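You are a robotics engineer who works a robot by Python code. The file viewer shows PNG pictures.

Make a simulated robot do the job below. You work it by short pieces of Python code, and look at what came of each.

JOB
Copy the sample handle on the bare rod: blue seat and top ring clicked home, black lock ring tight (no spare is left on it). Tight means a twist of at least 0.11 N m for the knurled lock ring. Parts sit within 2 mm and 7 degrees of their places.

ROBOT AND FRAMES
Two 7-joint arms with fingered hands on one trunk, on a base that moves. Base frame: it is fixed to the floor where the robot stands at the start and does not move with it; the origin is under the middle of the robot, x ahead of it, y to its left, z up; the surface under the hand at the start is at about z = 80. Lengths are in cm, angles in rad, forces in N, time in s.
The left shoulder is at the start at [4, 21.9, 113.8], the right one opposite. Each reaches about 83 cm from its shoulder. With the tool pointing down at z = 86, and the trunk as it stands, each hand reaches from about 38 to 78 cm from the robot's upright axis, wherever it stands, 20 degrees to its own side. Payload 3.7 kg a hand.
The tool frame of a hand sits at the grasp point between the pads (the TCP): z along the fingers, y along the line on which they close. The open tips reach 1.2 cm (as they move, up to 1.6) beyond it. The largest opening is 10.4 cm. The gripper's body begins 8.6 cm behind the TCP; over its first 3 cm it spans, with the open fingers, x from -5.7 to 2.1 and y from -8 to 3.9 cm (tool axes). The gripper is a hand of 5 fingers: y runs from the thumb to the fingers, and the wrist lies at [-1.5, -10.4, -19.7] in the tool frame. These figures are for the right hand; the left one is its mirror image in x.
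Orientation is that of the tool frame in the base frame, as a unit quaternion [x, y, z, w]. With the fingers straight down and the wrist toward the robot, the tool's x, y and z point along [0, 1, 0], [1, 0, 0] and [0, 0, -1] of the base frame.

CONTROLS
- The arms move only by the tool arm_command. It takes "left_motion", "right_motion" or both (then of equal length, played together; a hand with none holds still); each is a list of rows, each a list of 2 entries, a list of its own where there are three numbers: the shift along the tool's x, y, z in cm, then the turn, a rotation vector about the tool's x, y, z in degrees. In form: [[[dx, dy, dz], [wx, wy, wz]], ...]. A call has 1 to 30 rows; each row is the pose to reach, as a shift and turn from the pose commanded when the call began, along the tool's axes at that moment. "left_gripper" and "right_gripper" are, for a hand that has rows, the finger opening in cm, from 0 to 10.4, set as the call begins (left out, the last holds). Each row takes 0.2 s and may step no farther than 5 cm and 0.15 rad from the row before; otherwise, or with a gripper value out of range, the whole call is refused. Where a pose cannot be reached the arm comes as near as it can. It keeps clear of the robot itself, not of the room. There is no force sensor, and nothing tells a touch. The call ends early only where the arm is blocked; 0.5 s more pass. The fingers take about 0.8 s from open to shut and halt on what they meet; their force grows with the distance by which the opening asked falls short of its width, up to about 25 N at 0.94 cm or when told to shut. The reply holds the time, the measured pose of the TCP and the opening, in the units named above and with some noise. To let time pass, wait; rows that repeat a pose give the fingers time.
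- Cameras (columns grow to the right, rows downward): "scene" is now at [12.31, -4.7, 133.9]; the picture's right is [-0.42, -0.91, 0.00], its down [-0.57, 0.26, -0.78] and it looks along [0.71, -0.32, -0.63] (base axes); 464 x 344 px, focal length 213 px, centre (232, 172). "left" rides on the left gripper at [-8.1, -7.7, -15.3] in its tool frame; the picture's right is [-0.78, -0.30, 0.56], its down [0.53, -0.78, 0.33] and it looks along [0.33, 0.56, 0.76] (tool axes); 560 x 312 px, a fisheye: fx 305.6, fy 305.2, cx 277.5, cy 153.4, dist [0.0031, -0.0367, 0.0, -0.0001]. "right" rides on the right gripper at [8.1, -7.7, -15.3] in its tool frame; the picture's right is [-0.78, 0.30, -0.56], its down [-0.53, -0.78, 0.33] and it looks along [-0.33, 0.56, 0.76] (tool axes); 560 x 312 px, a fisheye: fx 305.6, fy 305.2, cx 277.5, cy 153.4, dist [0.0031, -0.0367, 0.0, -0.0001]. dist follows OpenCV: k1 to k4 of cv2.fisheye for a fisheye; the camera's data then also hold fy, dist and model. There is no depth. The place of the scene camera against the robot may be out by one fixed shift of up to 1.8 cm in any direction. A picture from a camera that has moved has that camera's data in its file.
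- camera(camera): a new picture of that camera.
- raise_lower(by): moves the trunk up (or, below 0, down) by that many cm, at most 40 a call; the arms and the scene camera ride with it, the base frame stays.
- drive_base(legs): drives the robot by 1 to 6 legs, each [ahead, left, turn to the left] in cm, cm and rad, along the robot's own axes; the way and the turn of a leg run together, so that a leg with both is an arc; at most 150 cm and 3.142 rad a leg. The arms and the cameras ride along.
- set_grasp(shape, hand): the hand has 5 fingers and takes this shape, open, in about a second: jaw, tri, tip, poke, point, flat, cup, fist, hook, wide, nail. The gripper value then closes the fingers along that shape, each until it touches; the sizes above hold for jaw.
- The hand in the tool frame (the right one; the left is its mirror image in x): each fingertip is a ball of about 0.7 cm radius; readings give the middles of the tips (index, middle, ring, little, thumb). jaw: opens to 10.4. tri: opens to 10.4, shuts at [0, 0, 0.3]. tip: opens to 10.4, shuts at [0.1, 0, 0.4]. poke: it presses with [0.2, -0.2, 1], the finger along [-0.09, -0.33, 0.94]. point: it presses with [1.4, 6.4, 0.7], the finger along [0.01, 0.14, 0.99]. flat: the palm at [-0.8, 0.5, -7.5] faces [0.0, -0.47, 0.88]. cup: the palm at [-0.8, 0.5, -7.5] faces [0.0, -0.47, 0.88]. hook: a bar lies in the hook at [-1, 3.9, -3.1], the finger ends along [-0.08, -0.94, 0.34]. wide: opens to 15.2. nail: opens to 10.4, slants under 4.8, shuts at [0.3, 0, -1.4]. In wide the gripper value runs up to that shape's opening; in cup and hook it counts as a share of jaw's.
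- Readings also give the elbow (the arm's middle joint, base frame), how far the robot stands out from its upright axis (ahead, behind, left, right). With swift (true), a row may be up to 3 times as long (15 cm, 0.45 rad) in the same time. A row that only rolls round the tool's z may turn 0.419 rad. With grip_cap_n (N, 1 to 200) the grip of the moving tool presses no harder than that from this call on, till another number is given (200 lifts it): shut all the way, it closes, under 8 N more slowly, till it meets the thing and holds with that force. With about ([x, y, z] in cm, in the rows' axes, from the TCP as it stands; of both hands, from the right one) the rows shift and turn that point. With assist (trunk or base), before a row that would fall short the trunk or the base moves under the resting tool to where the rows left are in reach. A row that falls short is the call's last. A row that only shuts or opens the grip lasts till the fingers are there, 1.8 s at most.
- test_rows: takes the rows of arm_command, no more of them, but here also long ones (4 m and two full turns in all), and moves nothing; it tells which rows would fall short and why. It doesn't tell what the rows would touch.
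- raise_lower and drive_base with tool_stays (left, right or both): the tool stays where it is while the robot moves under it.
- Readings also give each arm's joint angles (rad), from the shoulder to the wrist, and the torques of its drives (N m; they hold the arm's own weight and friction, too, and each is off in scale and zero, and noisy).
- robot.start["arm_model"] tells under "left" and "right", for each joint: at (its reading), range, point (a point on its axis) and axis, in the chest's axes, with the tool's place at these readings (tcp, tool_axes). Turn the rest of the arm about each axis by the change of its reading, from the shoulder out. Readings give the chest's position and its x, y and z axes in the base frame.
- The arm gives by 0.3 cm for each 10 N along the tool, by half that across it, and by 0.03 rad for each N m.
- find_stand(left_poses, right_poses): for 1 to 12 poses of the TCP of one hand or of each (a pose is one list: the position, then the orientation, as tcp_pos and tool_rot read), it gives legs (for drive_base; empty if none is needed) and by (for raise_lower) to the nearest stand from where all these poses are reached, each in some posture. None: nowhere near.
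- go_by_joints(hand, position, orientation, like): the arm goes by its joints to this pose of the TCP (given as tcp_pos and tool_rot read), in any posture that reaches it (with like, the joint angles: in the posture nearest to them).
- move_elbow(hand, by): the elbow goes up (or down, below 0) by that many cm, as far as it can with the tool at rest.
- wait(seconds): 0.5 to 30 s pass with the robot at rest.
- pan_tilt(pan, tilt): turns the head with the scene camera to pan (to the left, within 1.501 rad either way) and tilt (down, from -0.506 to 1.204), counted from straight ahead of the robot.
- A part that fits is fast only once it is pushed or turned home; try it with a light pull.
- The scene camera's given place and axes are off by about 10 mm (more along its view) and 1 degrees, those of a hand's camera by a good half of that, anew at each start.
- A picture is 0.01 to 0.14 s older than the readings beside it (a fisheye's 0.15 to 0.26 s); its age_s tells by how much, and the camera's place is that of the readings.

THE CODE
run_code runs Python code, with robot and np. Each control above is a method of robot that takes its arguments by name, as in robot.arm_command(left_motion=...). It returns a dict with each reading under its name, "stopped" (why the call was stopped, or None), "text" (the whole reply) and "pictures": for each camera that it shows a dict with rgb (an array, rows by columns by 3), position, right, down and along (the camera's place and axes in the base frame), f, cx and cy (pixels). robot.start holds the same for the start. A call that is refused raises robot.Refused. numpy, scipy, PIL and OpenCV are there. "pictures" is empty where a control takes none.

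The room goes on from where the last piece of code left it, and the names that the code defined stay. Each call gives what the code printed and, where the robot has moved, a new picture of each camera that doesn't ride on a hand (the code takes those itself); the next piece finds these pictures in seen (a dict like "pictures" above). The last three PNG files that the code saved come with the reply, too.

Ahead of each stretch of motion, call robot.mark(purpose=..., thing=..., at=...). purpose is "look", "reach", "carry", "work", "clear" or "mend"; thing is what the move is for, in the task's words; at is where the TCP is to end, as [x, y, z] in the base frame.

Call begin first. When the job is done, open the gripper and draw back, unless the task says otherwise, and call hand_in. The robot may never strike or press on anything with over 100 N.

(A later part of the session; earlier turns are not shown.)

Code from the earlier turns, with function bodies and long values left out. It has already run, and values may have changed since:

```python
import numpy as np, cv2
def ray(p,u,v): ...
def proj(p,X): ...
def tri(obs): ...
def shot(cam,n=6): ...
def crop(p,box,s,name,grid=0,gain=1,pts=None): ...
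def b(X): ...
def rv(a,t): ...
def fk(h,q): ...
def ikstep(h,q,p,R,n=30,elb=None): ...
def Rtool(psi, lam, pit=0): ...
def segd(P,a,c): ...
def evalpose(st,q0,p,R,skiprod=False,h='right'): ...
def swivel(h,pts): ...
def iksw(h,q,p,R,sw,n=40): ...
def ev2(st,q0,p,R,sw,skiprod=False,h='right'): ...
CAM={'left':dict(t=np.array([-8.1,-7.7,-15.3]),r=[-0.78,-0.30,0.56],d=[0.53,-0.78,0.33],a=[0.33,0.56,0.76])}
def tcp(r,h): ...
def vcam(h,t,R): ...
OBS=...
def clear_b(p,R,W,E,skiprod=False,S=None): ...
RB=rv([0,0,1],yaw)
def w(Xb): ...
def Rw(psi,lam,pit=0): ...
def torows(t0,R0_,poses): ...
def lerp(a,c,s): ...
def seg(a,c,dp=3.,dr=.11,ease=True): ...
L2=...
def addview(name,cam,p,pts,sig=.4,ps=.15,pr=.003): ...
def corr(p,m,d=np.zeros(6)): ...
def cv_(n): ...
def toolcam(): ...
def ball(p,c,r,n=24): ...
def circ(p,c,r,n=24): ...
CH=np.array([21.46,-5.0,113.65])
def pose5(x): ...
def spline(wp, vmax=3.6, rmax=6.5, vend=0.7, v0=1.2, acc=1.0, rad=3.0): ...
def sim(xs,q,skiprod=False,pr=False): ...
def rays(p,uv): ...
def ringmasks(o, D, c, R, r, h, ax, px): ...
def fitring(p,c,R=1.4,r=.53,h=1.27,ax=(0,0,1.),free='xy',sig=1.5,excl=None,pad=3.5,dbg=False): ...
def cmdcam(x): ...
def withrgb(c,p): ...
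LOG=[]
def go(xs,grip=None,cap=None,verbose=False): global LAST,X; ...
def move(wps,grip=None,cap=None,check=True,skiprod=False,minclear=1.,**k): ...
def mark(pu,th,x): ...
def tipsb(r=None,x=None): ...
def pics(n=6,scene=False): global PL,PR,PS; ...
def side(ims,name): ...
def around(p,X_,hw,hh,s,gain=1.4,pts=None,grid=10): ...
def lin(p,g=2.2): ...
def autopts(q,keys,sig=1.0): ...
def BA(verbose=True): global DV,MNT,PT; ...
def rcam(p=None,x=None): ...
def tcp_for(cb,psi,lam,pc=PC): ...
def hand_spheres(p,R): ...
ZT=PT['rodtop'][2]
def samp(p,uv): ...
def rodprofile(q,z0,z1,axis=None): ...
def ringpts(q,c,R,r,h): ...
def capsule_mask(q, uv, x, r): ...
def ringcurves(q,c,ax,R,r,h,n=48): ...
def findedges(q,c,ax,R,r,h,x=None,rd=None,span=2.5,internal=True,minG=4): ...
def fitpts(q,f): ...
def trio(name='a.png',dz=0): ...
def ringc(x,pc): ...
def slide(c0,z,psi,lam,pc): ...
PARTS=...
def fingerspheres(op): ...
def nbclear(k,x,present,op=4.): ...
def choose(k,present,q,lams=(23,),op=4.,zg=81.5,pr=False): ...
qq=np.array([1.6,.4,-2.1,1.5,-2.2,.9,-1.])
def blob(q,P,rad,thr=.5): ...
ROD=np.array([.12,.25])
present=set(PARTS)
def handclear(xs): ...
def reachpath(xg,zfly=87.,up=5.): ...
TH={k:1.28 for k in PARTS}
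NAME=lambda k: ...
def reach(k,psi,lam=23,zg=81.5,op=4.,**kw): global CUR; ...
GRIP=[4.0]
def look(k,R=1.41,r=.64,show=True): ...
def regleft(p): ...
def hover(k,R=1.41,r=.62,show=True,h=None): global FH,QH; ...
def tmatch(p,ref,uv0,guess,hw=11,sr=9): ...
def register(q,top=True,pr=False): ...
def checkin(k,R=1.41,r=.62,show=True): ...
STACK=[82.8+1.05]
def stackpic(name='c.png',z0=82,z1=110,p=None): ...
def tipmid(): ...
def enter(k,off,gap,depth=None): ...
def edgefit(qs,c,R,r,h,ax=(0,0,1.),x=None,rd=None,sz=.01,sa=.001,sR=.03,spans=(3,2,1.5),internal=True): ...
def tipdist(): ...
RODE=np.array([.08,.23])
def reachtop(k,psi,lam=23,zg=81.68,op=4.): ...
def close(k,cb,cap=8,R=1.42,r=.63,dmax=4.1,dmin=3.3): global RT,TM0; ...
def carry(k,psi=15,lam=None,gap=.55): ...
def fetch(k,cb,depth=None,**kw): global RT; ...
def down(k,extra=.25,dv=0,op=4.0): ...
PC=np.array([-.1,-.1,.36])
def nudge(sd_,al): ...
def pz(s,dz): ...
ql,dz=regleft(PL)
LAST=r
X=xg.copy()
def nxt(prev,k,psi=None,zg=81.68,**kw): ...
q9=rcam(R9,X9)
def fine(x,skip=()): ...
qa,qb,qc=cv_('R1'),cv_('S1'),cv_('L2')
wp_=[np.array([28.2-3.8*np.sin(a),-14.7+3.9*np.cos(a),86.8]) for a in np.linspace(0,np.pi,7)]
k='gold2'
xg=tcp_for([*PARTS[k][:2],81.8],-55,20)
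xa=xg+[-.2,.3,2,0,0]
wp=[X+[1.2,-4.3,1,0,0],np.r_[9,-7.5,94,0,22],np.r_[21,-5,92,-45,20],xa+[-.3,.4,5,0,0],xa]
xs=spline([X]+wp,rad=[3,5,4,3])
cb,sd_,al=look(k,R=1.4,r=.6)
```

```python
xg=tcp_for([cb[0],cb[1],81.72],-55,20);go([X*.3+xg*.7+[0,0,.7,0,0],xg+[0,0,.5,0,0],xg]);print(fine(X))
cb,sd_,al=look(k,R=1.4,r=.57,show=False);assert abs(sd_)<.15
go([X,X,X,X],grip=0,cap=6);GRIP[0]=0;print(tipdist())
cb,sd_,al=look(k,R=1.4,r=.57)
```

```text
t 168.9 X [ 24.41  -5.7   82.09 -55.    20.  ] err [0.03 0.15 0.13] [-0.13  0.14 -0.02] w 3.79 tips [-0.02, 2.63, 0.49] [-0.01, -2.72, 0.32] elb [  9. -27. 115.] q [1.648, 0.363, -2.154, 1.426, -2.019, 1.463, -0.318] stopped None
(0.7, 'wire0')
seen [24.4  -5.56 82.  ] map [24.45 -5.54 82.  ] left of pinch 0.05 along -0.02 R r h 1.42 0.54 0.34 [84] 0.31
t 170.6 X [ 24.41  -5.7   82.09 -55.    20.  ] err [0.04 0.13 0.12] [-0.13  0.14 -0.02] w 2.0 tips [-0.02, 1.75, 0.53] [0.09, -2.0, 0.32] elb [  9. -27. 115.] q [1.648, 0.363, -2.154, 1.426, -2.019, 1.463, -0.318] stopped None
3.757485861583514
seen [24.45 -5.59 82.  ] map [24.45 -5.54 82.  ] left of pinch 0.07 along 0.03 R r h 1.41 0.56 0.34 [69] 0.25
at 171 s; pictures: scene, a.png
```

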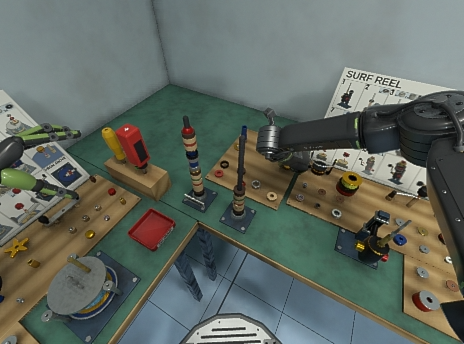

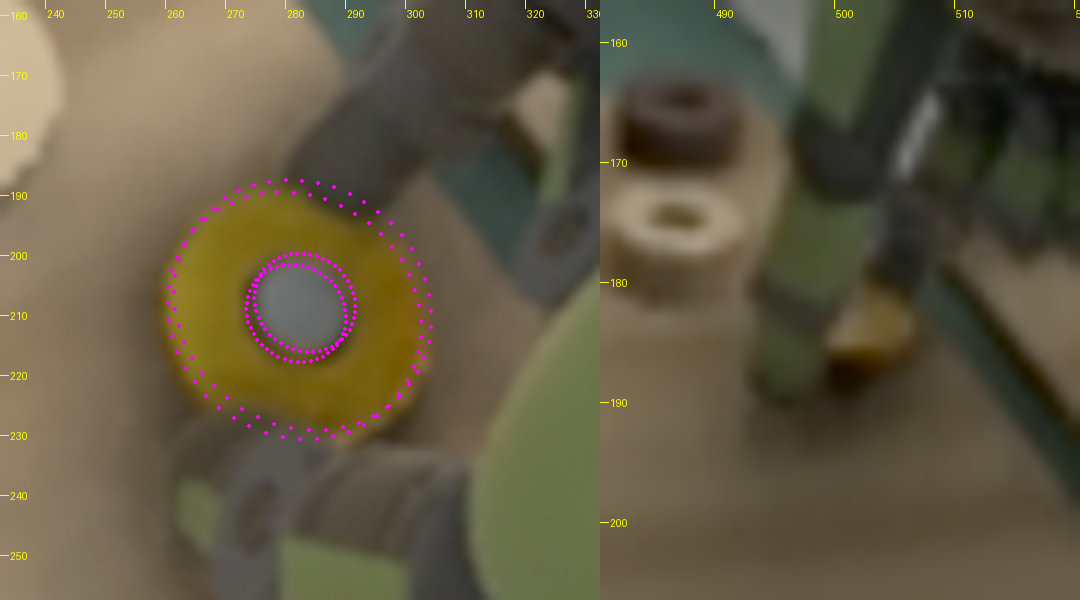

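```python
RT=Rtool(X[3],X[4]).T@(cb-X[:3]);TM0=tipmid();print(RT);present.discard(k)
def carry2(k,wp0,lam=None,gap=.5,psi=15,vmax=3.2):
    lam=X[4] if lam is None else lam
    xh=tcp_for([RODE[0]-.03,RODE[1]+.03,ZT+TH[k]+gap],psi,lam,RT);mark('carry',NAME(k)+' onto the bare rod',xh)
    d=X[:2]-ROD;d/=np.linalg.norm(d);wp=wp0+[np.r_[ROD+d*7,xh[2]+2.6,X[3:]*.25+xh[3:]*.75],xh+[0,0,2,0,0],xh];rad=[1.5]*(len(wp0)-1)+[5,5,1.5]
    xs=spline([X]+wp,v0=.4,rad=rad,vend=.45,vmax=vmax);print([fine(x)[0] for x in xs]);move(wp,v0=.4,rad=rad,vend=.45,skiprod=True,minclear=.3,vmax=vmax)
carry2(k,[X+[0,0,2.2,0,0],X+[-1.5,1,11,0,0]])
print(tipdist());RT=RT+np.array([0,tipmid()[1]-TM0[1],0]);off,gap=hover(k,R=1.41,r=.62)
```

```text
[ 0.06 -0.07  0.12]
[0.4, 1.2, 2.3, 4.6, 4.6, 4.3, 4.4, 5.1, 5.9, 6.4, 6.9, 6.2, 5.6, 5.2, 4.6, 3.7, 2.8, 2.2, 2.3, 2.5, 2.0, 1.6]
rows 22 clear (1.1, 'wire0', array([ 24.,  -6.,  83., -55.,  20.]))
t 176.3 X [  0.14   0.18 109.72  15.    20.  ] err [ 0.06  0.08 -0.05] [-0.27  0.02 -0.16] w 1.95 tips [-0.02, 1.75, 0.53] [0.09, -2.0, 0.32] elb [  5. -37. 130.] q [2.232, 0.583, -1.716, 2.197, -1.716, 1.368, -1.075] stopped None
3.757485861583514
reg 7 [ 0.07 -0.13 -0.13] [-0.05  0.1   0.03] res 0.53 sc 0.97
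ring top [ -0.09   0.14 109.64] tilt [0.02 0.01] gap 0.51 corr [0.17 0.09] rodlat [-0.14  0.05 -0.01] R r h 1.41 0.62 0.34 [69, 3] 0.16 dzL 0.06
at 176 s; pictures: scene, a.png
```

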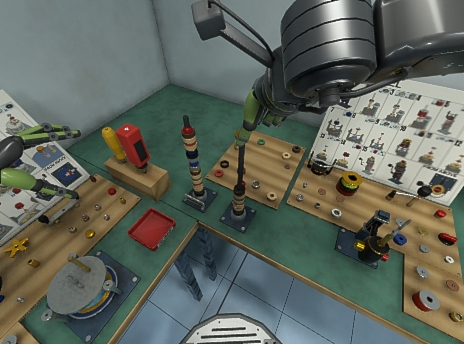

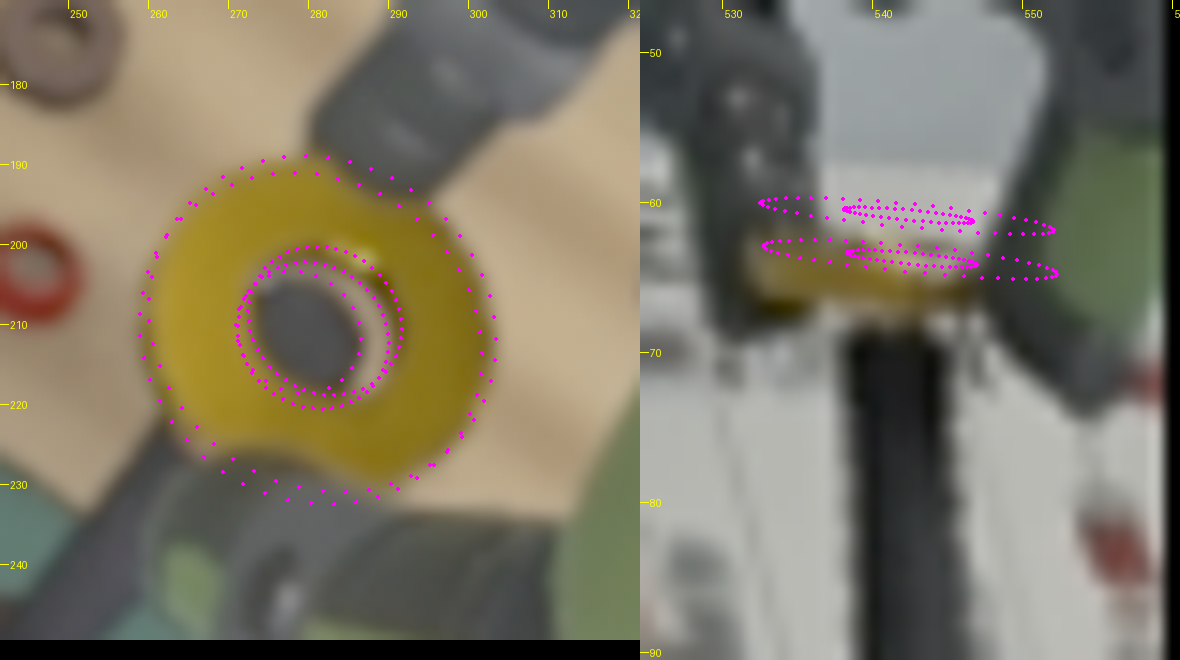

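```python
vd=CAM['right']['t']-RT;vd/=np.linalg.norm(vd);RT=RT-vd*.37
off,gap=hover(k,R=1.42,r=.63)
assert FH['n'][1]>12 and np.hypot(*off)<.25 and .03<gap<.4
enter(k,off,gap,depth=.9);pics(4);ql,dz=regleft(PL);print(tipdist())
side([around(rcam(),w([*RODE,ZT]),32,32,9,2),around(ql,w([*RODE,ZT]),16,18,16,2)],'b.png')
```

```text
reg 7 [ 0.07 -0.13 -0.13] [-0.05  0.1   0.03] res 0.53 sc 0.97
ring top [  0.09   0.13 109.26] tilt [-0.01  0.02] gap 0.13 corr [-0.01  0.11] rodlat [-0.06  0.06 -0.01] R r h 1.43 0.63 0.34 [72, 8] 0.2 dzL 0.06
Traceback (most recent call last):
  File "code79", line 4, in <module>
    assert FH['n'][1]>12 and np.hypot(*off)<.25 and .03<gap<.4
           ^^^^^^^^^^^^^^^^^^^^^^^^^^^^^^^^^^^^^^^^^^^^^^^^^^^
AssertionError
at 176 s; pictures: a.png
```

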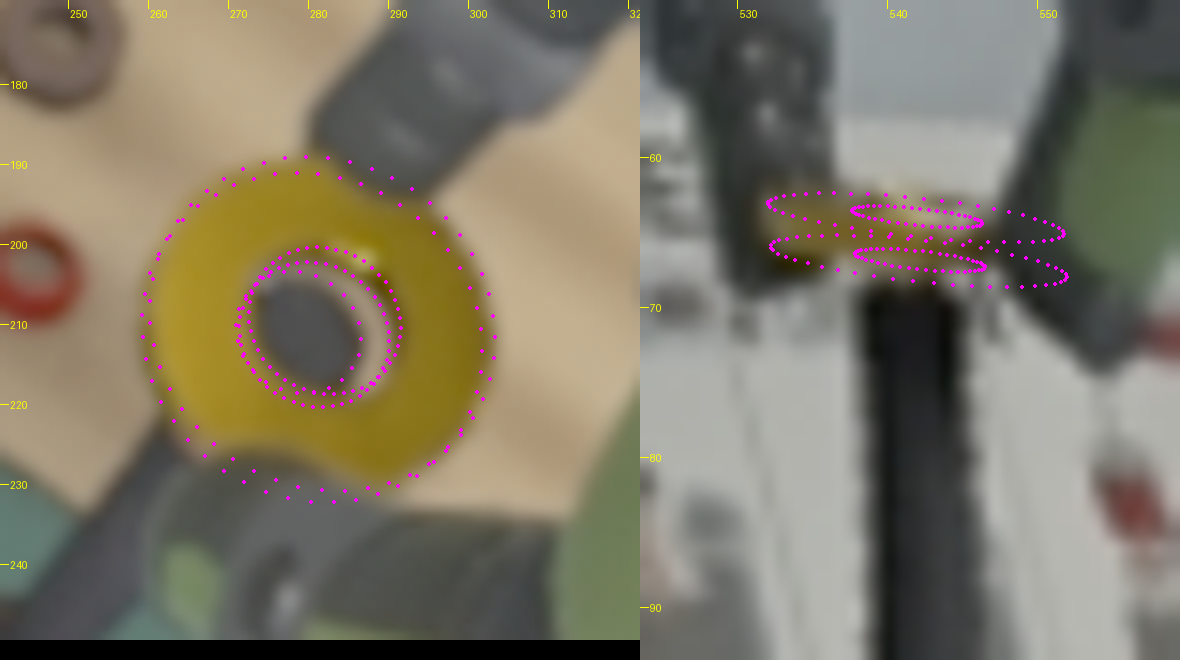

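```python
x1=X+[off[0],off[1],0,0,0];go([x1+[0,0,.03,0,0],x1+[0,0,-.15,0,0],x1+[0,0,-.55,0,0],x1+[0,0,-1.15,0,0]]);pics(4);ql,dz=regleft(PL);print(tipdist())
side([around(rcam(),w([*RODE,ZT]),32,32,9,2),around(ql,w([*RODE,ZT]),16,18,16,2)],'b.png')
```

```text
t 177.5 X [  0.13   0.29 108.57  15.    20.  ] err [ 0.   -0.01  0.04] [-0.21 -0.12 -0.19] w 1.91 tips [-0.04, 1.6, 0.38] [0.09, -1.84, 0.32] elb [  5. -36. 130.] q [2.211, 0.578, -1.73, 2.213, -1.751, 1.361, -1.051] stopped None
3.4429783618257033
at 177 s; pictures: scene, b.png
```

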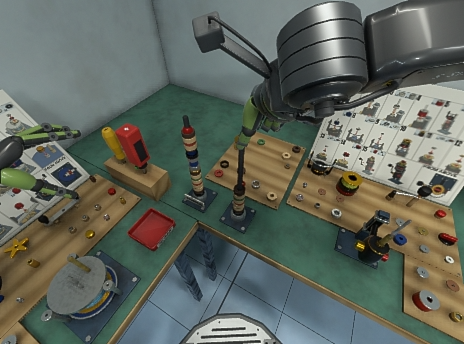

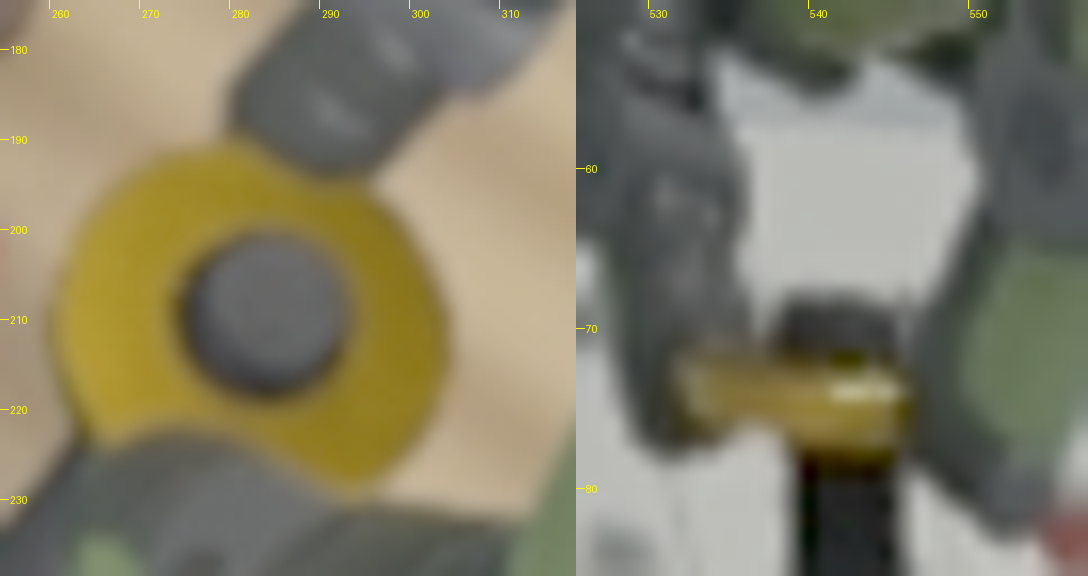

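```python
q4=cv_('R4');f=edgefit([q4],PT['seat'],.88,.57,1.5,sz=.01,sR=.1,spans=(3,2,1.5));print('seat top R r',f['R'],f['r'],b(f['c']))
c0=ringc(X,RT);move([slide(c0,104,15,23,RT),slide(c0,93.1+.34+.65,15,23,RT)],skiprod=True,vmax=2.6,v0=.6,acc=.6,vend=.45,rad=1);print(tipdist())
mark('clear','gold ring',X);go([X],grip=4.0);GRIP[0]=4.;STACK[0]=93.48
k='seat';PARTS[k][:2]=b(PT['seat'])[:2]+[.08,-.05];seatobs=OBS.pop('seat')
xg=tcp_for([*PARTS[k][:2],83.2],20,23);print(nbclear(k,xg,present))
wp=[X+[1.2,-4.3,1,0,0],np.r_[10,-4.5,95,17,23],np.r_[25,8,93,20,23],xg+[0,0,7.5,0,0],xg];mark('reach','blue seat',xg)
move(wp,rad=[3,5,4,2.5],vend=.45,v0=.9)
pics(6);q=rcam();q['isright']=True
f=edgefit([q],w(PARTS[k]),f['R'],f['r'],1.5,sz=.01,sR=.02,spans=(5,3,1.5));cb=b(f['c']);d=cb-ringc(X,PC);a=np.radians(X[3]);sd_=d[:2]@[-np.sin(a),np.cos(a)];al=d[:2]@[np.cos(a),np.sin(a)];print(cb,sd_,al,f['R'],f['r'],f['n'])
side([around(q,w([*cb[:2],84.5]),60,60,6,1.7,np.vstack([fitpts(q,f),circ(q,w([*cb[:2],80.8]),1.25)])),around(corr(PL,MNT['left'],DV['L2']),w([*cb[:2],84.5]),20,30,12,1.6)],'a.png');stackpic(z1=96)
```

```text
seat top R r 0.9701373362821019 0.6056295309526903 [28.98 13.54 87.6 ]
rows 10 clear (11.4, 'sample', array([  0.,   0., 100.,  15.,  23.]))
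t 179.9 X [ 0.14  0.27 94.51 15.   23.  ] err [0.07 0.06 0.01] [-0.26 -0.02 -0.24] w 1.9 tips [-0.04, 1.6, 0.38] [-0.14, -1.94, 0.31] elb [  9. -34. 122.] q [1.899, 0.555, -1.958, 2.344, -2.286, 1.3, -0.747] stopped None
3.542103894580169
t 181.2 X [ 0.14  0.27 94.51 15.   23.  ] err [0.01 0.2  0.03] [-0.26 -0.02 -0.24] w 4.08 tips [0.03, 2.72, 0.31] [-0.04, -2.82, 0.29] elb [  9. -34. 122.] q [1.899, 0.555, -1.957, 2.346, -2.286, 1.3, -0.747] stopped None
(0.83, 'gold1')
rows 17 clear (2.4, 'rod', array([ 0., -1., 95., 15., 23.]))
t 185.6 X [29.18 13.48 83.57 20.   23.  ] err [0.07 0.07 0.12] [-0.11 -0.05 -0.34] w 4.1 tips [0.03, 2.72, 0.31] [-0.04, -2.82, 0.29] elb [  7. -22. 110.] q [1.491, 0.204, -1.957, 0.75, -1.655, 0.536, -2.059] stopped None
[29.03 13.46 87.6 ] -0.007531308100649516 -0.05251476985172961 0.9822339704804275 0.6081085982335727 [97]
at 186 s; pictures: scene, a.png, c.png
```

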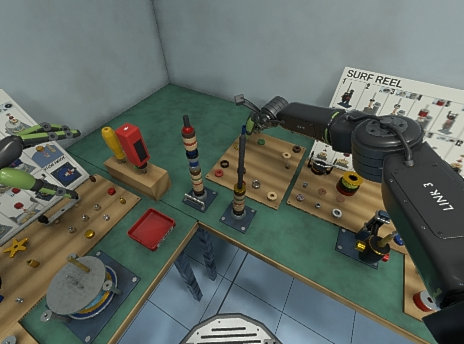

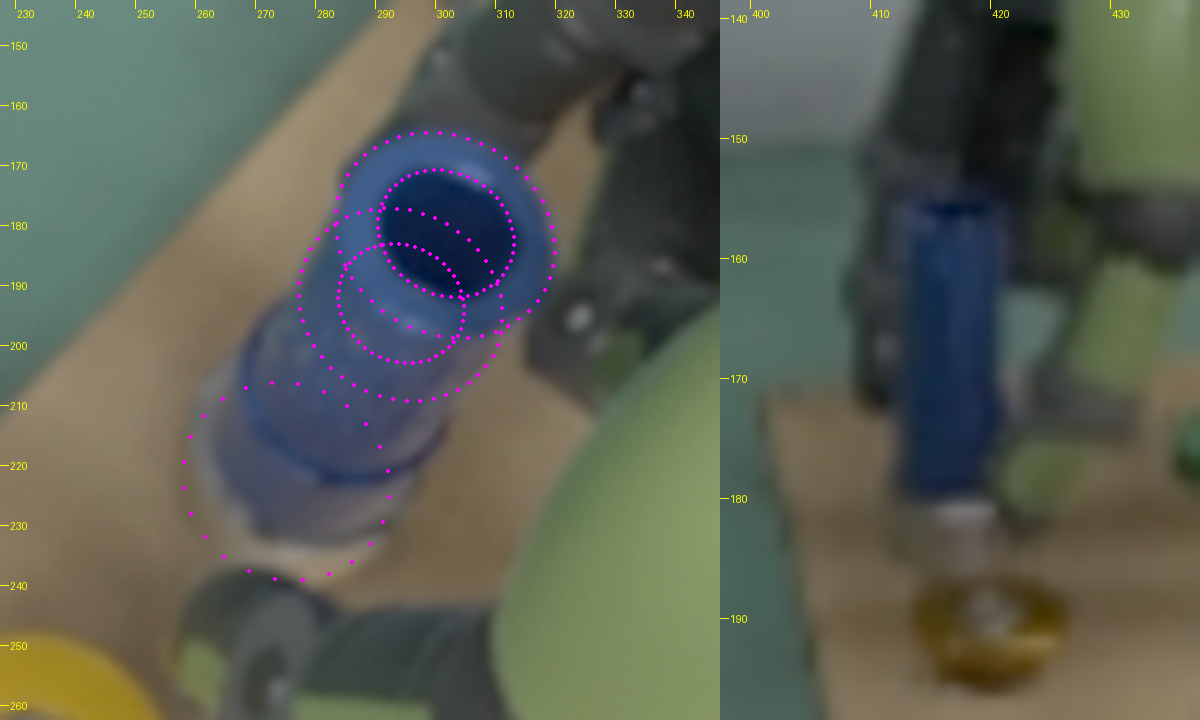

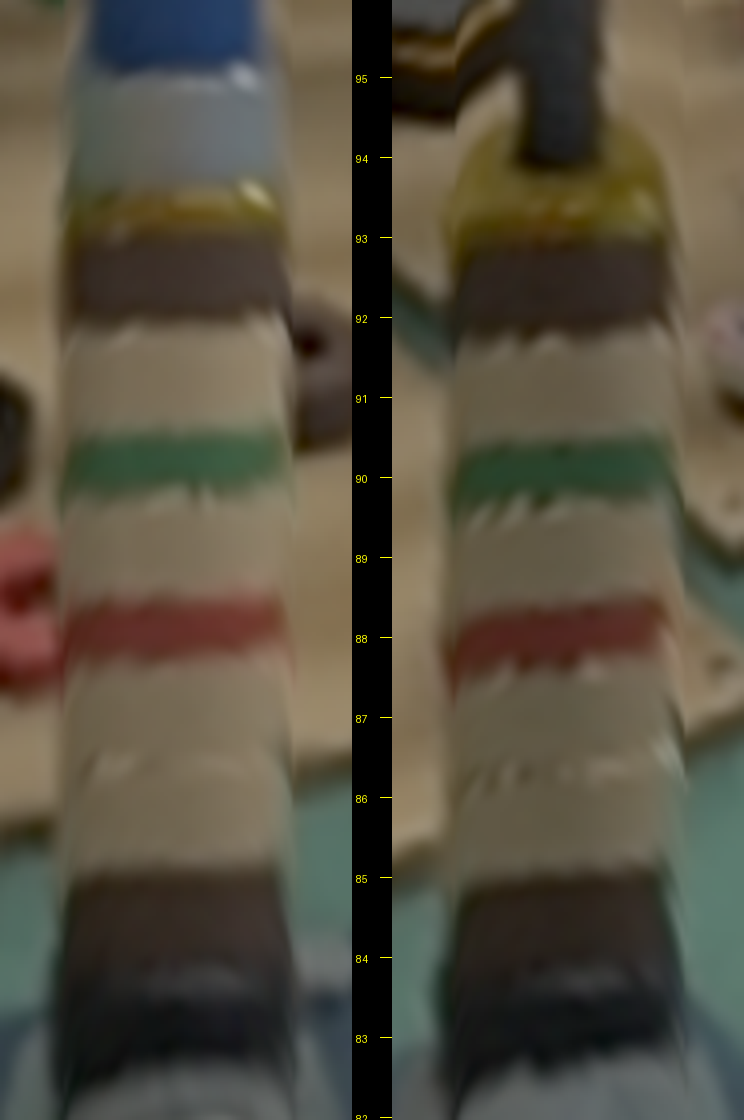

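```python
go([X,X,X],grip=0,cap=10);GRIP[0]=0;print(tipdist());pics(4);q=rcam();q['isright']=True
f=edgefit([q],w(cb),.98,.61,1.5,sz=.01,sR=.02,spans=(5,3,1.5));cb=b(f['c']);print(cb,f['n'],f['med'])
assert 2.7<tipdist()<3.6
RT=Rtool(X[3],X[4]).T@(cb-X[:3]);TM0=tipmid();TH['seat']=6.8;present.discard('seat')
carry2('seat',[X+[0,0,2.5,0,0],X+[-1,-1,11,0,0]],gap=.7);print(tipdist())
pics(8);q,d=register(rcam(),pr=True);ql,dz=regleft(PL)
f=edgefit([q],w(ringc(X,RT)+d),.98,.61,1.5,sz=.01,sR=.02,spans=(5,3,1.5));print('top',b(f['c']),f['n'],f['med'])
side([around(q,w([*RODE,112]),55,55,6,1.7,np.vstack([fitpts(q,f),circ(q,f['c']-[0,0,6.8],1.25)])),crop(PL,(515,0,560,80),9,None,10,1.7,np.vstack([circ(ql,f['c'],.96),circ(ql,f['c']-[0,0,6.8],1.25)]))],'a.png')
```

```text
t 187.9 X [29.18 13.48 83.57 20.   23.  ] err [0.08 0.08 0.13] [-0.11 -0.05 -0.34] w 1.56 tips [0.03, 1.29, 0.37] [0.09, -1.71, 0.26] elb [  7. -22. 110.] q [1.491, 0.204, -1.957, 0.75, -1.655, 0.536, -2.059] stopped None
3.002615526503518
[28.88 13.43 87.6 ] [91] 0.2632242006318183
[14.1, 14.8, 16.1, 16.2, 15.3, 14.1, 13.0, 12.3, 11.9, 11.0, 9.3, 8.1, 7.0, 5.9, 5.1, 4.6, 4.6, 3.8, 3.2]
rows 19 clear (6.4, 'shaft', array([29., 13., 84., 20., 23.]))
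t 192.8 X [  0.35   0.27 112.26  15.    23.  ] err [ 0.13 -0.19 -0.06] [-0.14 -0.14  0.15] w 1.56 tips [-0.04, 1.34, 0.42] [0.03, -1.65, 0.37] elb [  2. -39. 134.] q [2.428, 0.593, -1.866, 2.18, -1.618, 1.197, -1.094] stopped None
2.991237202229205
reg 7 [-0.06 -0.12 -0.12] [-0.13  0.02  0.27] res 0.78 sc 0.97
top [  0.09   0.19 116.17] [95] 0.2201051601920707
at 193 s; pictures: scene, a.png
```

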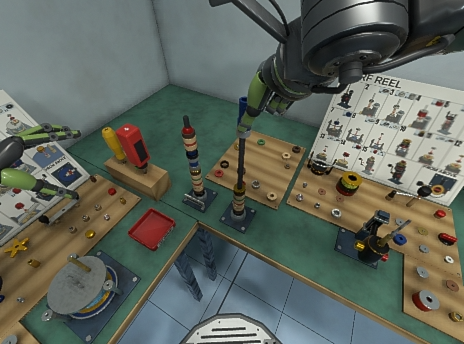

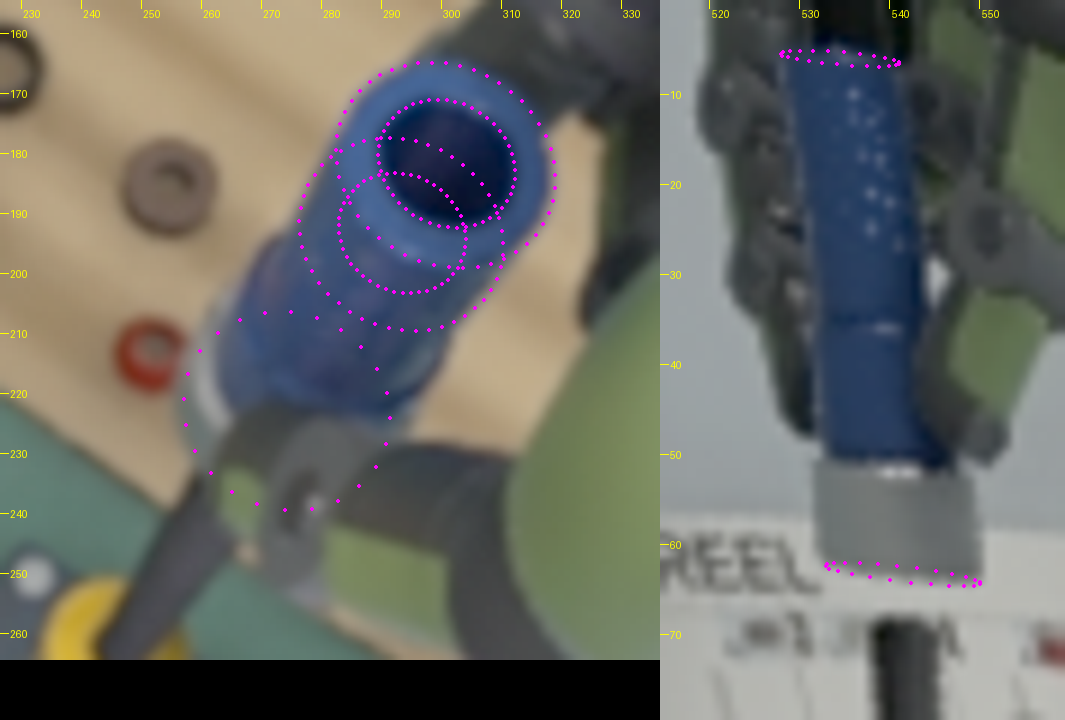

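```python
x1=X+[-.03,.02,0,0,0];go([x1+[0,0,-z,0,0] for z in(.35,.7,1.0,1.5,2.1)]);print(tipdist())
def seatpic():
    pics(5);ql,dz=regleft(PL) if X[2]>113 else (corr(PL,MNT['left'],DV['L2']),0);c=w(ringc(X,RT))
    side([around(rcam(),c-[0,0,3.4],55,55,6,1.7),around(ql,c-[0,0,3.4],22,40,9,1.7)],'a.png')
seatpic()
```

```text
t 194.3 X [  0.32   0.29 110.16  15.    23.  ] err [ 0.03 -0.07  0.1 ] [-0.02 -0.19  0.2 ] w 1.64 tips [-0.04, 1.34, 0.42] [0.19, -1.76, 0.18] elb [  3. -38. 133.] q [2.395, 0.588, -1.888, 2.217, -1.686, 1.182, -1.038] stopped None
3.117771640130175
at 194 s; pictures: scene, a.png
```

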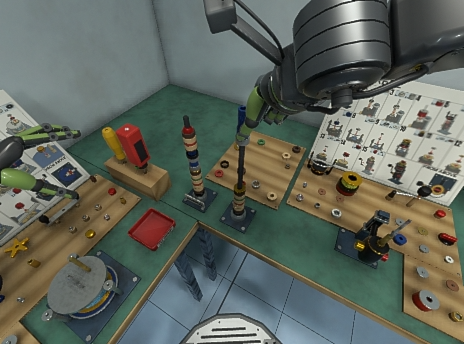

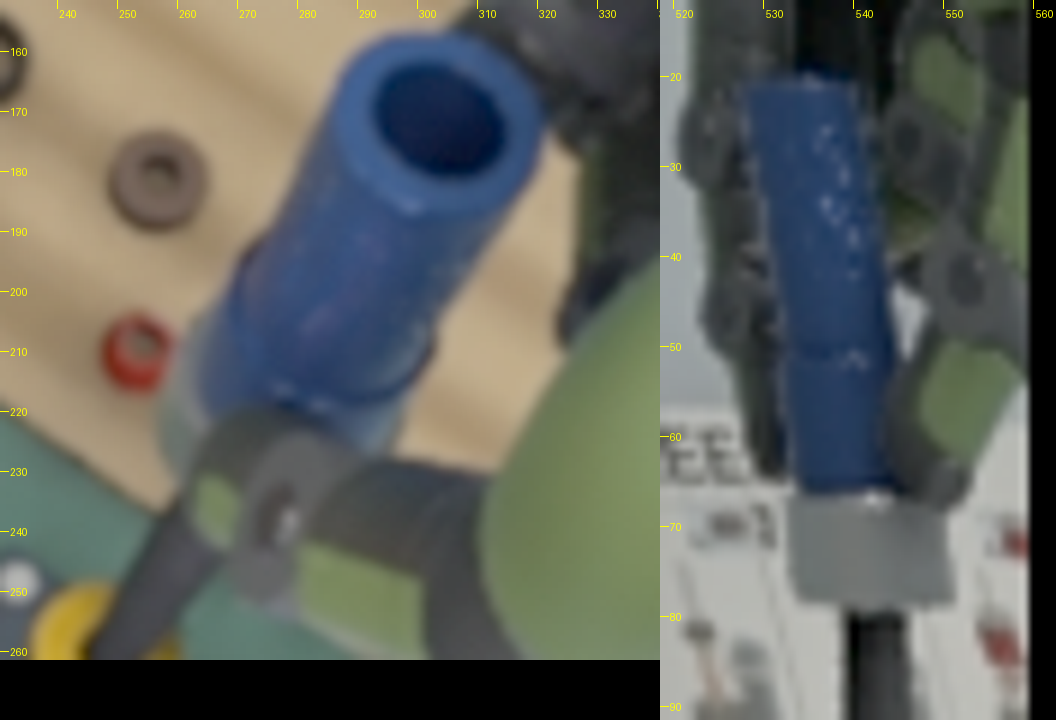

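```python
x1=X+[-.14,-.02,0,0,0];go([x1+[0,0,-z,0,0] for z in(0,.15,.5,1.1,1.9,2.9,4,5,5.7)],cap=4);print(tipdist())
seatpic()
```

```text
t 196.3 X [  0.18   0.27 104.46  15.    23.  ] err [-0.1   0.18  0.01] [-0.14 -0.14  0.15] w 1.48 tips [0.1, 1.36, 0.53] [-0.01, -1.82, 0.32] elb [  5. -36. 132.] q [2.295, 0.555, -1.974, 2.3, -1.89, 1.15, -0.873] stopped None
3.1888242347297853
at 196 s; pictures: scene, a.png
```

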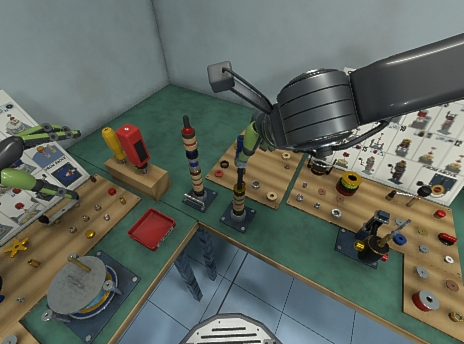

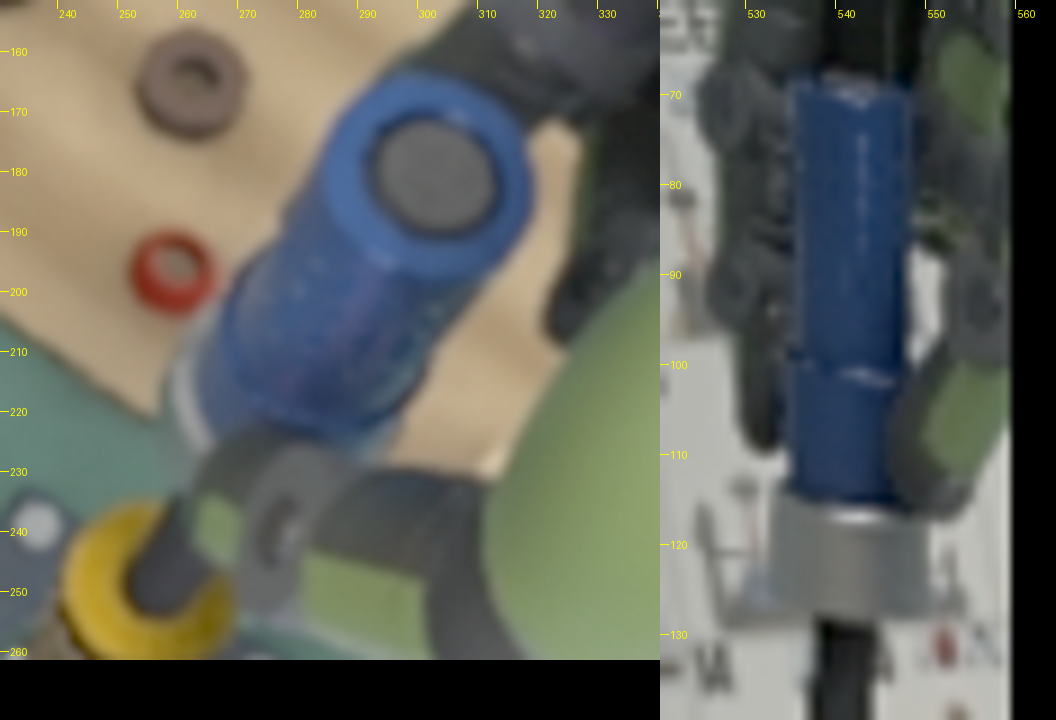

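```python
RT=Rtool(X[3],X[4]).T@np.array([RODE[0]-X[0],RODE[1]-X[1],4.33])
x=X.copy();x[2]=96.9;move([x],skiprod=True,vmax=2.2,v0=.8,acc=.6,vend=.45)
mark('work','press the blue seat home',X-[0,0,1,0,0])
go([X,X,X-[0,0,.35,0,0],X-[0,0,.7,0,0],X-[0,0,.98,0,0]],cap=20);print(tipdist(),LAST['right_joint torques'])
pics(6);stackpic(z0=91,z1=103);around(rcam(),w([*RODE,97]),60,60,6,1.7).save('a.png')
```

```text
rows 7 clear (11.4, 'sample', array([  0.,   0., 102.,  15.,  23.]))
t 198.0 X [ 0.18  0.27 96.9  15.   23.  ] err [ 0.12 -0.04  0.03] [-0.14 -0.14  0.15] w 1.52 tips [0.1, 1.39, 0.33] [0.12, -1.81, 0.34] elb [  7. -33. 128.] q [2.115, 0.504, -2.084, 2.346, -2.189, 1.162, -0.684] stopped None
t 199.3 X [ 0.18  0.27 95.92 15.   23.  ] err [ 0.04 -0.09  0.23] [-0.07 -0.32  0.27] w 1.44 tips [0.09, 1.25, 0.39] [0.19, -1.74, 0.3] elb [  7. -33. 127.] q [2.091, 0.501, -2.094, 2.347, -2.225, 1.168, -0.668] stopped None
2.9930252254199265 [6.62, 0.45, 2.72, -1.21, -0.68, 0.07, 0.04]
at 199 s; pictures: scene, c.png, a.png
```

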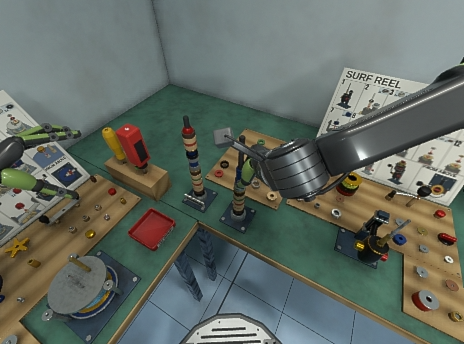

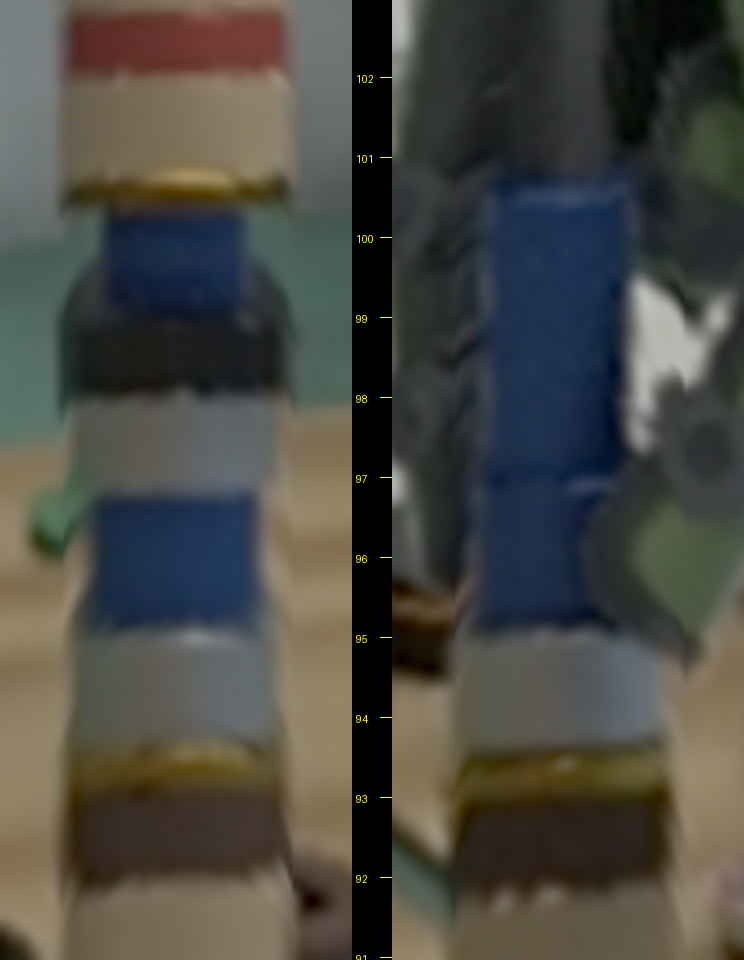

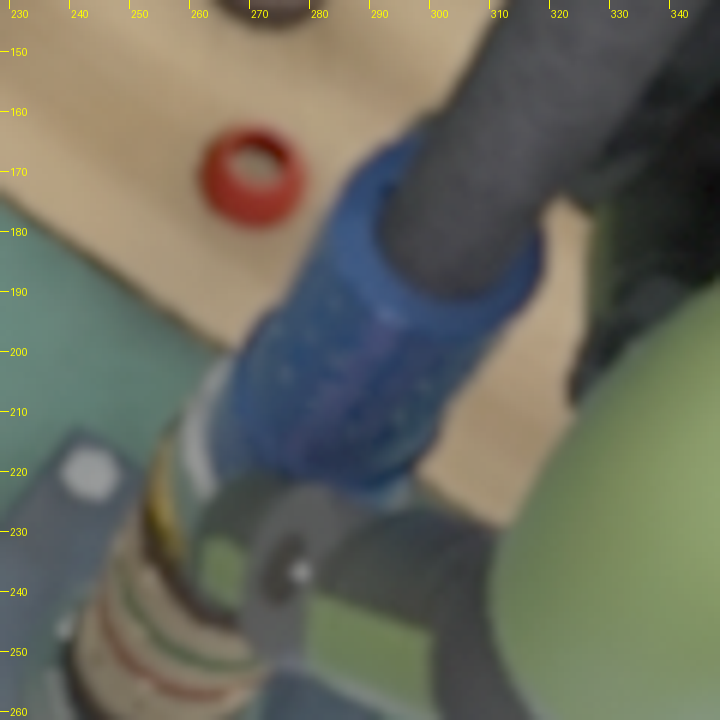

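```python
def force(r,r0):
    q=np.array(r['right_joint angles']);pp,RR,pts,ax=fk('right',q);J=np.cross(ax,pp-pts)/100;dt=np.array(r['right_joint torques'])-np.array(r0['right_joint torques'])
    return RB.T@np.linalg.lstsq(J,dt,rcond=None)[0]
def zprof(p,z0,z1,rad,which=1,s=(-.5,.3)):
    q=corr(p,MNT['left'],DV['L2']);uv,sc=tmatch(q,L2,(447.9,76),proj(q,PT['samtop'])+[0,5],9,5);dd=uv-np.array([447.9,76]);q=dict(cv_('L2'),rgb=q['rgb']);q['cx']+=dd[0];q['cy']+=dd[1]
    ax=(PT['samtop'],w([*RODE,ZT]))[which];dn=q['position']-ax;dn[2]=0;dn/=np.linalg.norm(dn);s_=np.cross([0,0,1],dn);zs=np.arange(z0,z1,.02);ss=np.linspace(*s,9)
    G=np.array([[[*(ax[:2]+s_[:2]*t+dn[:2]*np.sqrt(max(rad**2-t*t,0))),z] for t in ss] for z in zs]);I=samp(q,proj(q,G.reshape(-1,3))).reshape(len(zs),len(ss),3).mean(1)
    g=np.linalg.norm(np.gradient(I,axis=0),axis=1);g=np.maximum(g-.6*g.max(),0);return round(float((g*zs).sum()/g.sum()),2)
def seatz(p): return [(zprof(p,a,c,r_,0),zprof(p,a,c,r_,1)) for a,c,r_ in((89.3,90.15,1.42),(91.4,92.3,1.42),(94.6,95.6,1.06))]
print(seatz(PL));FREE=LOG[-2][1];print('F',force(LAST,FREE))
go([X-[0,0,.25,0,0],X-[0,0,.5,0,0]],cap=25);print(tipdist(),'F',force(LAST,FREE));pics(6);print(seatz(PL));stackpic(z0=91,z1=103)
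```

```text
[(89.91, 89.77), (91.95, 91.85), (94.9, 94.92)]
F [ 0.18 -1.36 -2.73]
t 199.9 X [ 0.18  0.27 95.42 15.   23.  ] err [ 0.06 -0.01  0.79] [ 0.37 -0.44  0.04] w 1.43 tips [0.09, 1.25, 0.39] [0.19, -1.74, 0.3] elb [  7. -33. 127.] q [2.084, 0.503, -2.096, 2.349, -2.241, 1.173, -0.66] stopped None
2.9930252254199265 F [-0.39 -0.47 -8.19]
[(89.95, 89.83), (92.01, 91.91), (94.94, 94.95)]
at 200 s; pictures: scene, c.png
```

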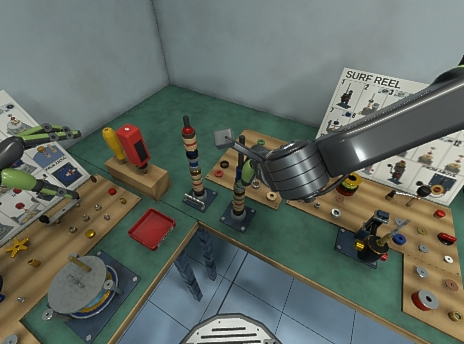

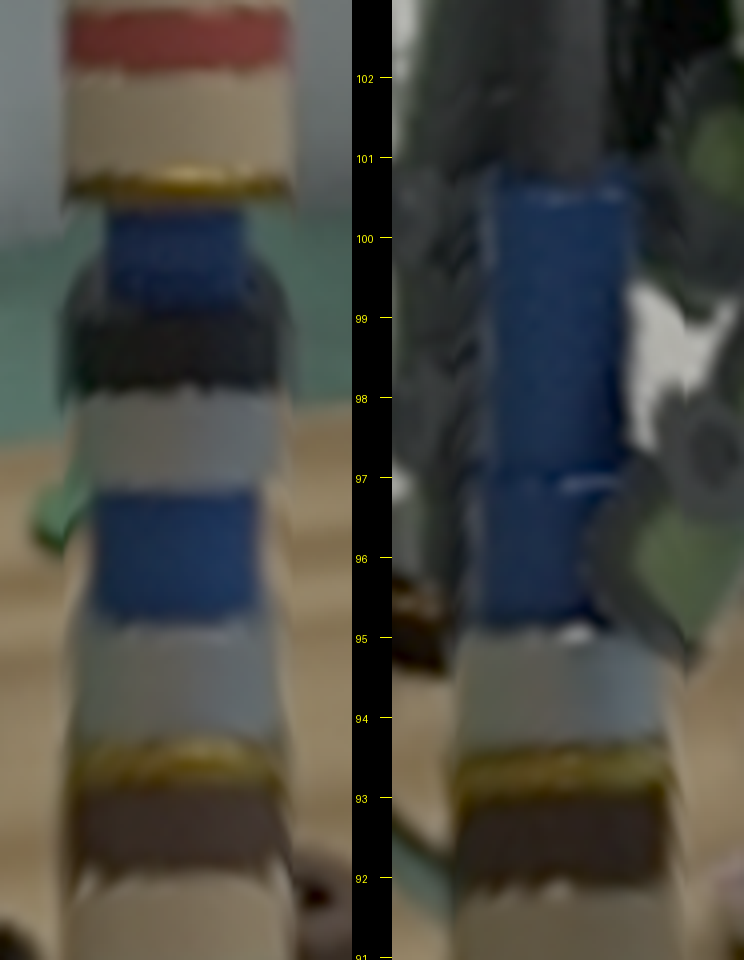

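```python
go([X-[0,0,.35,0,0],X-[0,0,.7,0,0]]);print(tipdist(),'F',force(LAST,FREE),LAST['right_joint torques']);pics(6);print(seatz(PL));stackpic(z0=91,z1=103)
```

```text
t 200.8 X [ 0.18  0.27 94.72 15.   23.  ] err [-0.07 -0.    1.16] [ 0.69 -0.59  0.16] w 1.44 tips [0.09, 1.25, 0.39] [0.19, -1.74, 0.3] elb [  7. -33. 127.] q [2.073, 0.504, -2.1, 2.351, -2.262, 1.175, -0.651] stopped None
2.9930252254199265 F [ -0.76  -1.21 -13.06] [3.04, -1.13, -0.5, 0.0, 1.52, -0.4, -0.22]
[(90.0, 89.85), (92.05, 91.89), (94.99, 95.0)]
at 201 s; pictures: scene, c.png
```

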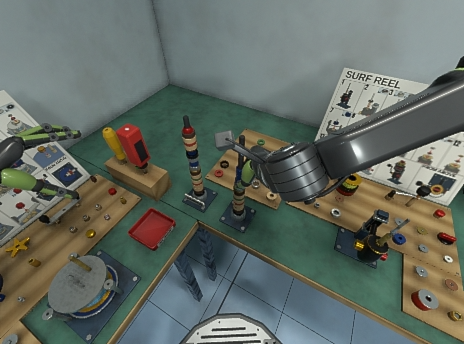

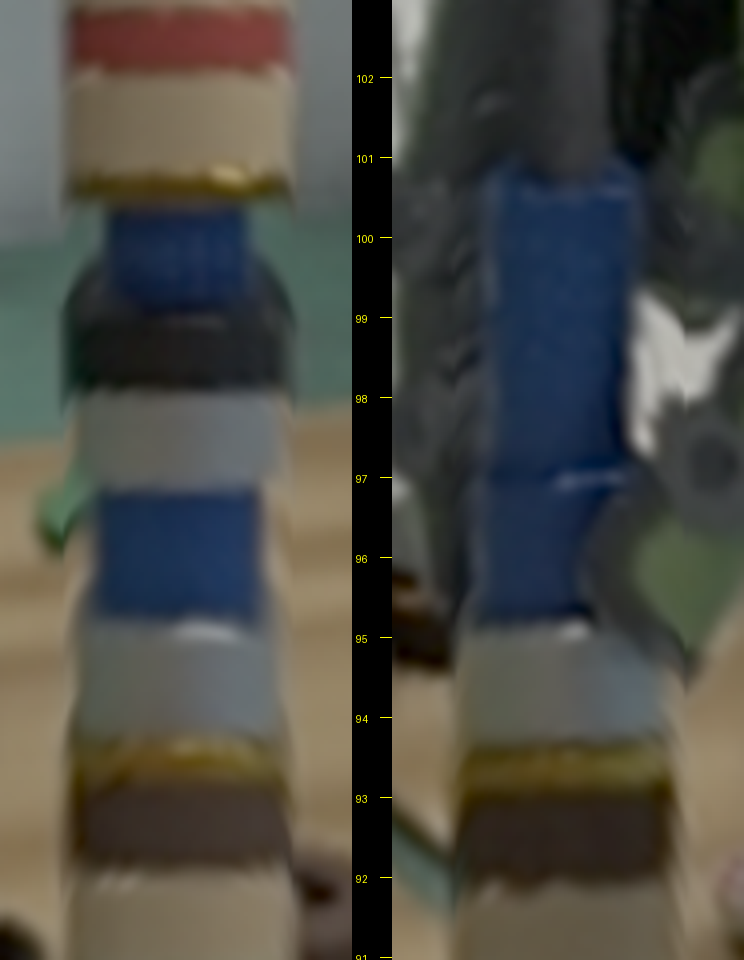

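```python
go([X-[0,0,.4,0,0],X-[0,0,.8,0,0]]);print(tipdist(),'F',force(LAST,FREE),LAST['right_joint torques'],FREE['right_joint torques']);pics(6);print(seatz(PL));stackpic(z0=91,z1=103)
```

```text
t 201.4 X [ 0.18  0.27 93.92 15.   23.  ] err [-0.04  0.04  1.62] [ 1.04 -1.    0.22] w 1.46 tips [0.12, 1.19, 0.36] [0.33, -1.76, 0.32] elb [  7. -33. 126.] q [2.072, 0.496, -2.117, 2.349, -2.288, 1.169, -0.632] stopped None
2.957735620369069 F [ -1.39  -0.56 -20.35] [0.41, -2.02, -2.53, 0.75, 3.01, -1.11, -0.41] [8.14, -0.03, 3.61, -1.72, -1.21, 0.05, 0.08]
[(89.96, 89.89), (92.09, 91.9), (95.02, 95.03)]
at 201 s; pictures: scene, c.png
```

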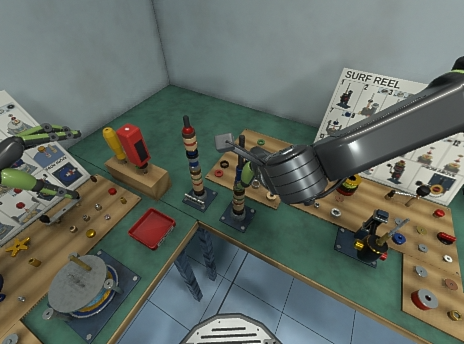

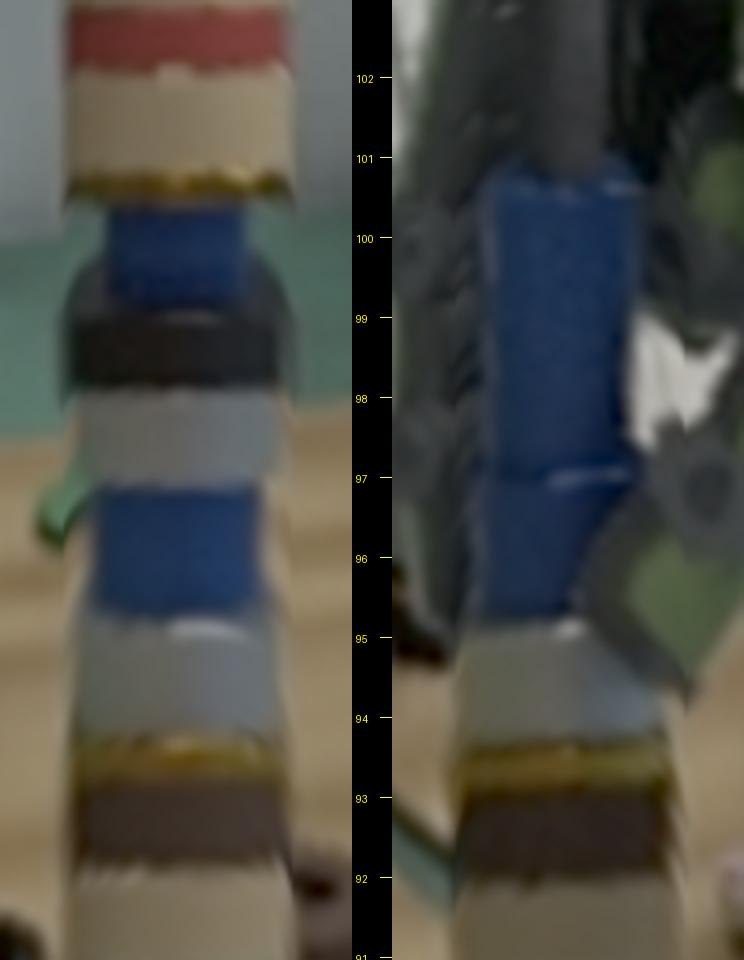

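```python
mark('work','light pull on the blue seat',np.r_[X[:2],96.4])
go([np.r_[X[:2],z,X[3:]] for z in(94.6,95.3,95.8,96.15,96.45)],cap=12);print(tipdist(),'F',force(LAST,FREE),LAST['right_joint torques']);pics(6);print(seatz(PL));stackpic(z0=91,z1=103)
```

```text
t 202.9 X [ 0.18  0.27 96.45 15.   23.  ] err [0.03 0.02 0.11] [-0.13 -0.12  0.06] w 1.35 tips [-0.02, 1.29, 0.37] [0.06, -1.81, 0.32] elb [  7. -33. 128.] q [2.108, 0.503, -2.091, 2.349, -2.206, 1.162, -0.674] stopped None
3.101435151667692 F [-0.34 -4.98  1.45] [8.12, 0.92, 2.9, -0.9, -0.53, 0.12, -0.04]
[(89.92, 89.76), (91.97, 91.8), (94.9, 95.57)]
at 203 s; pictures: scene, c.png
```

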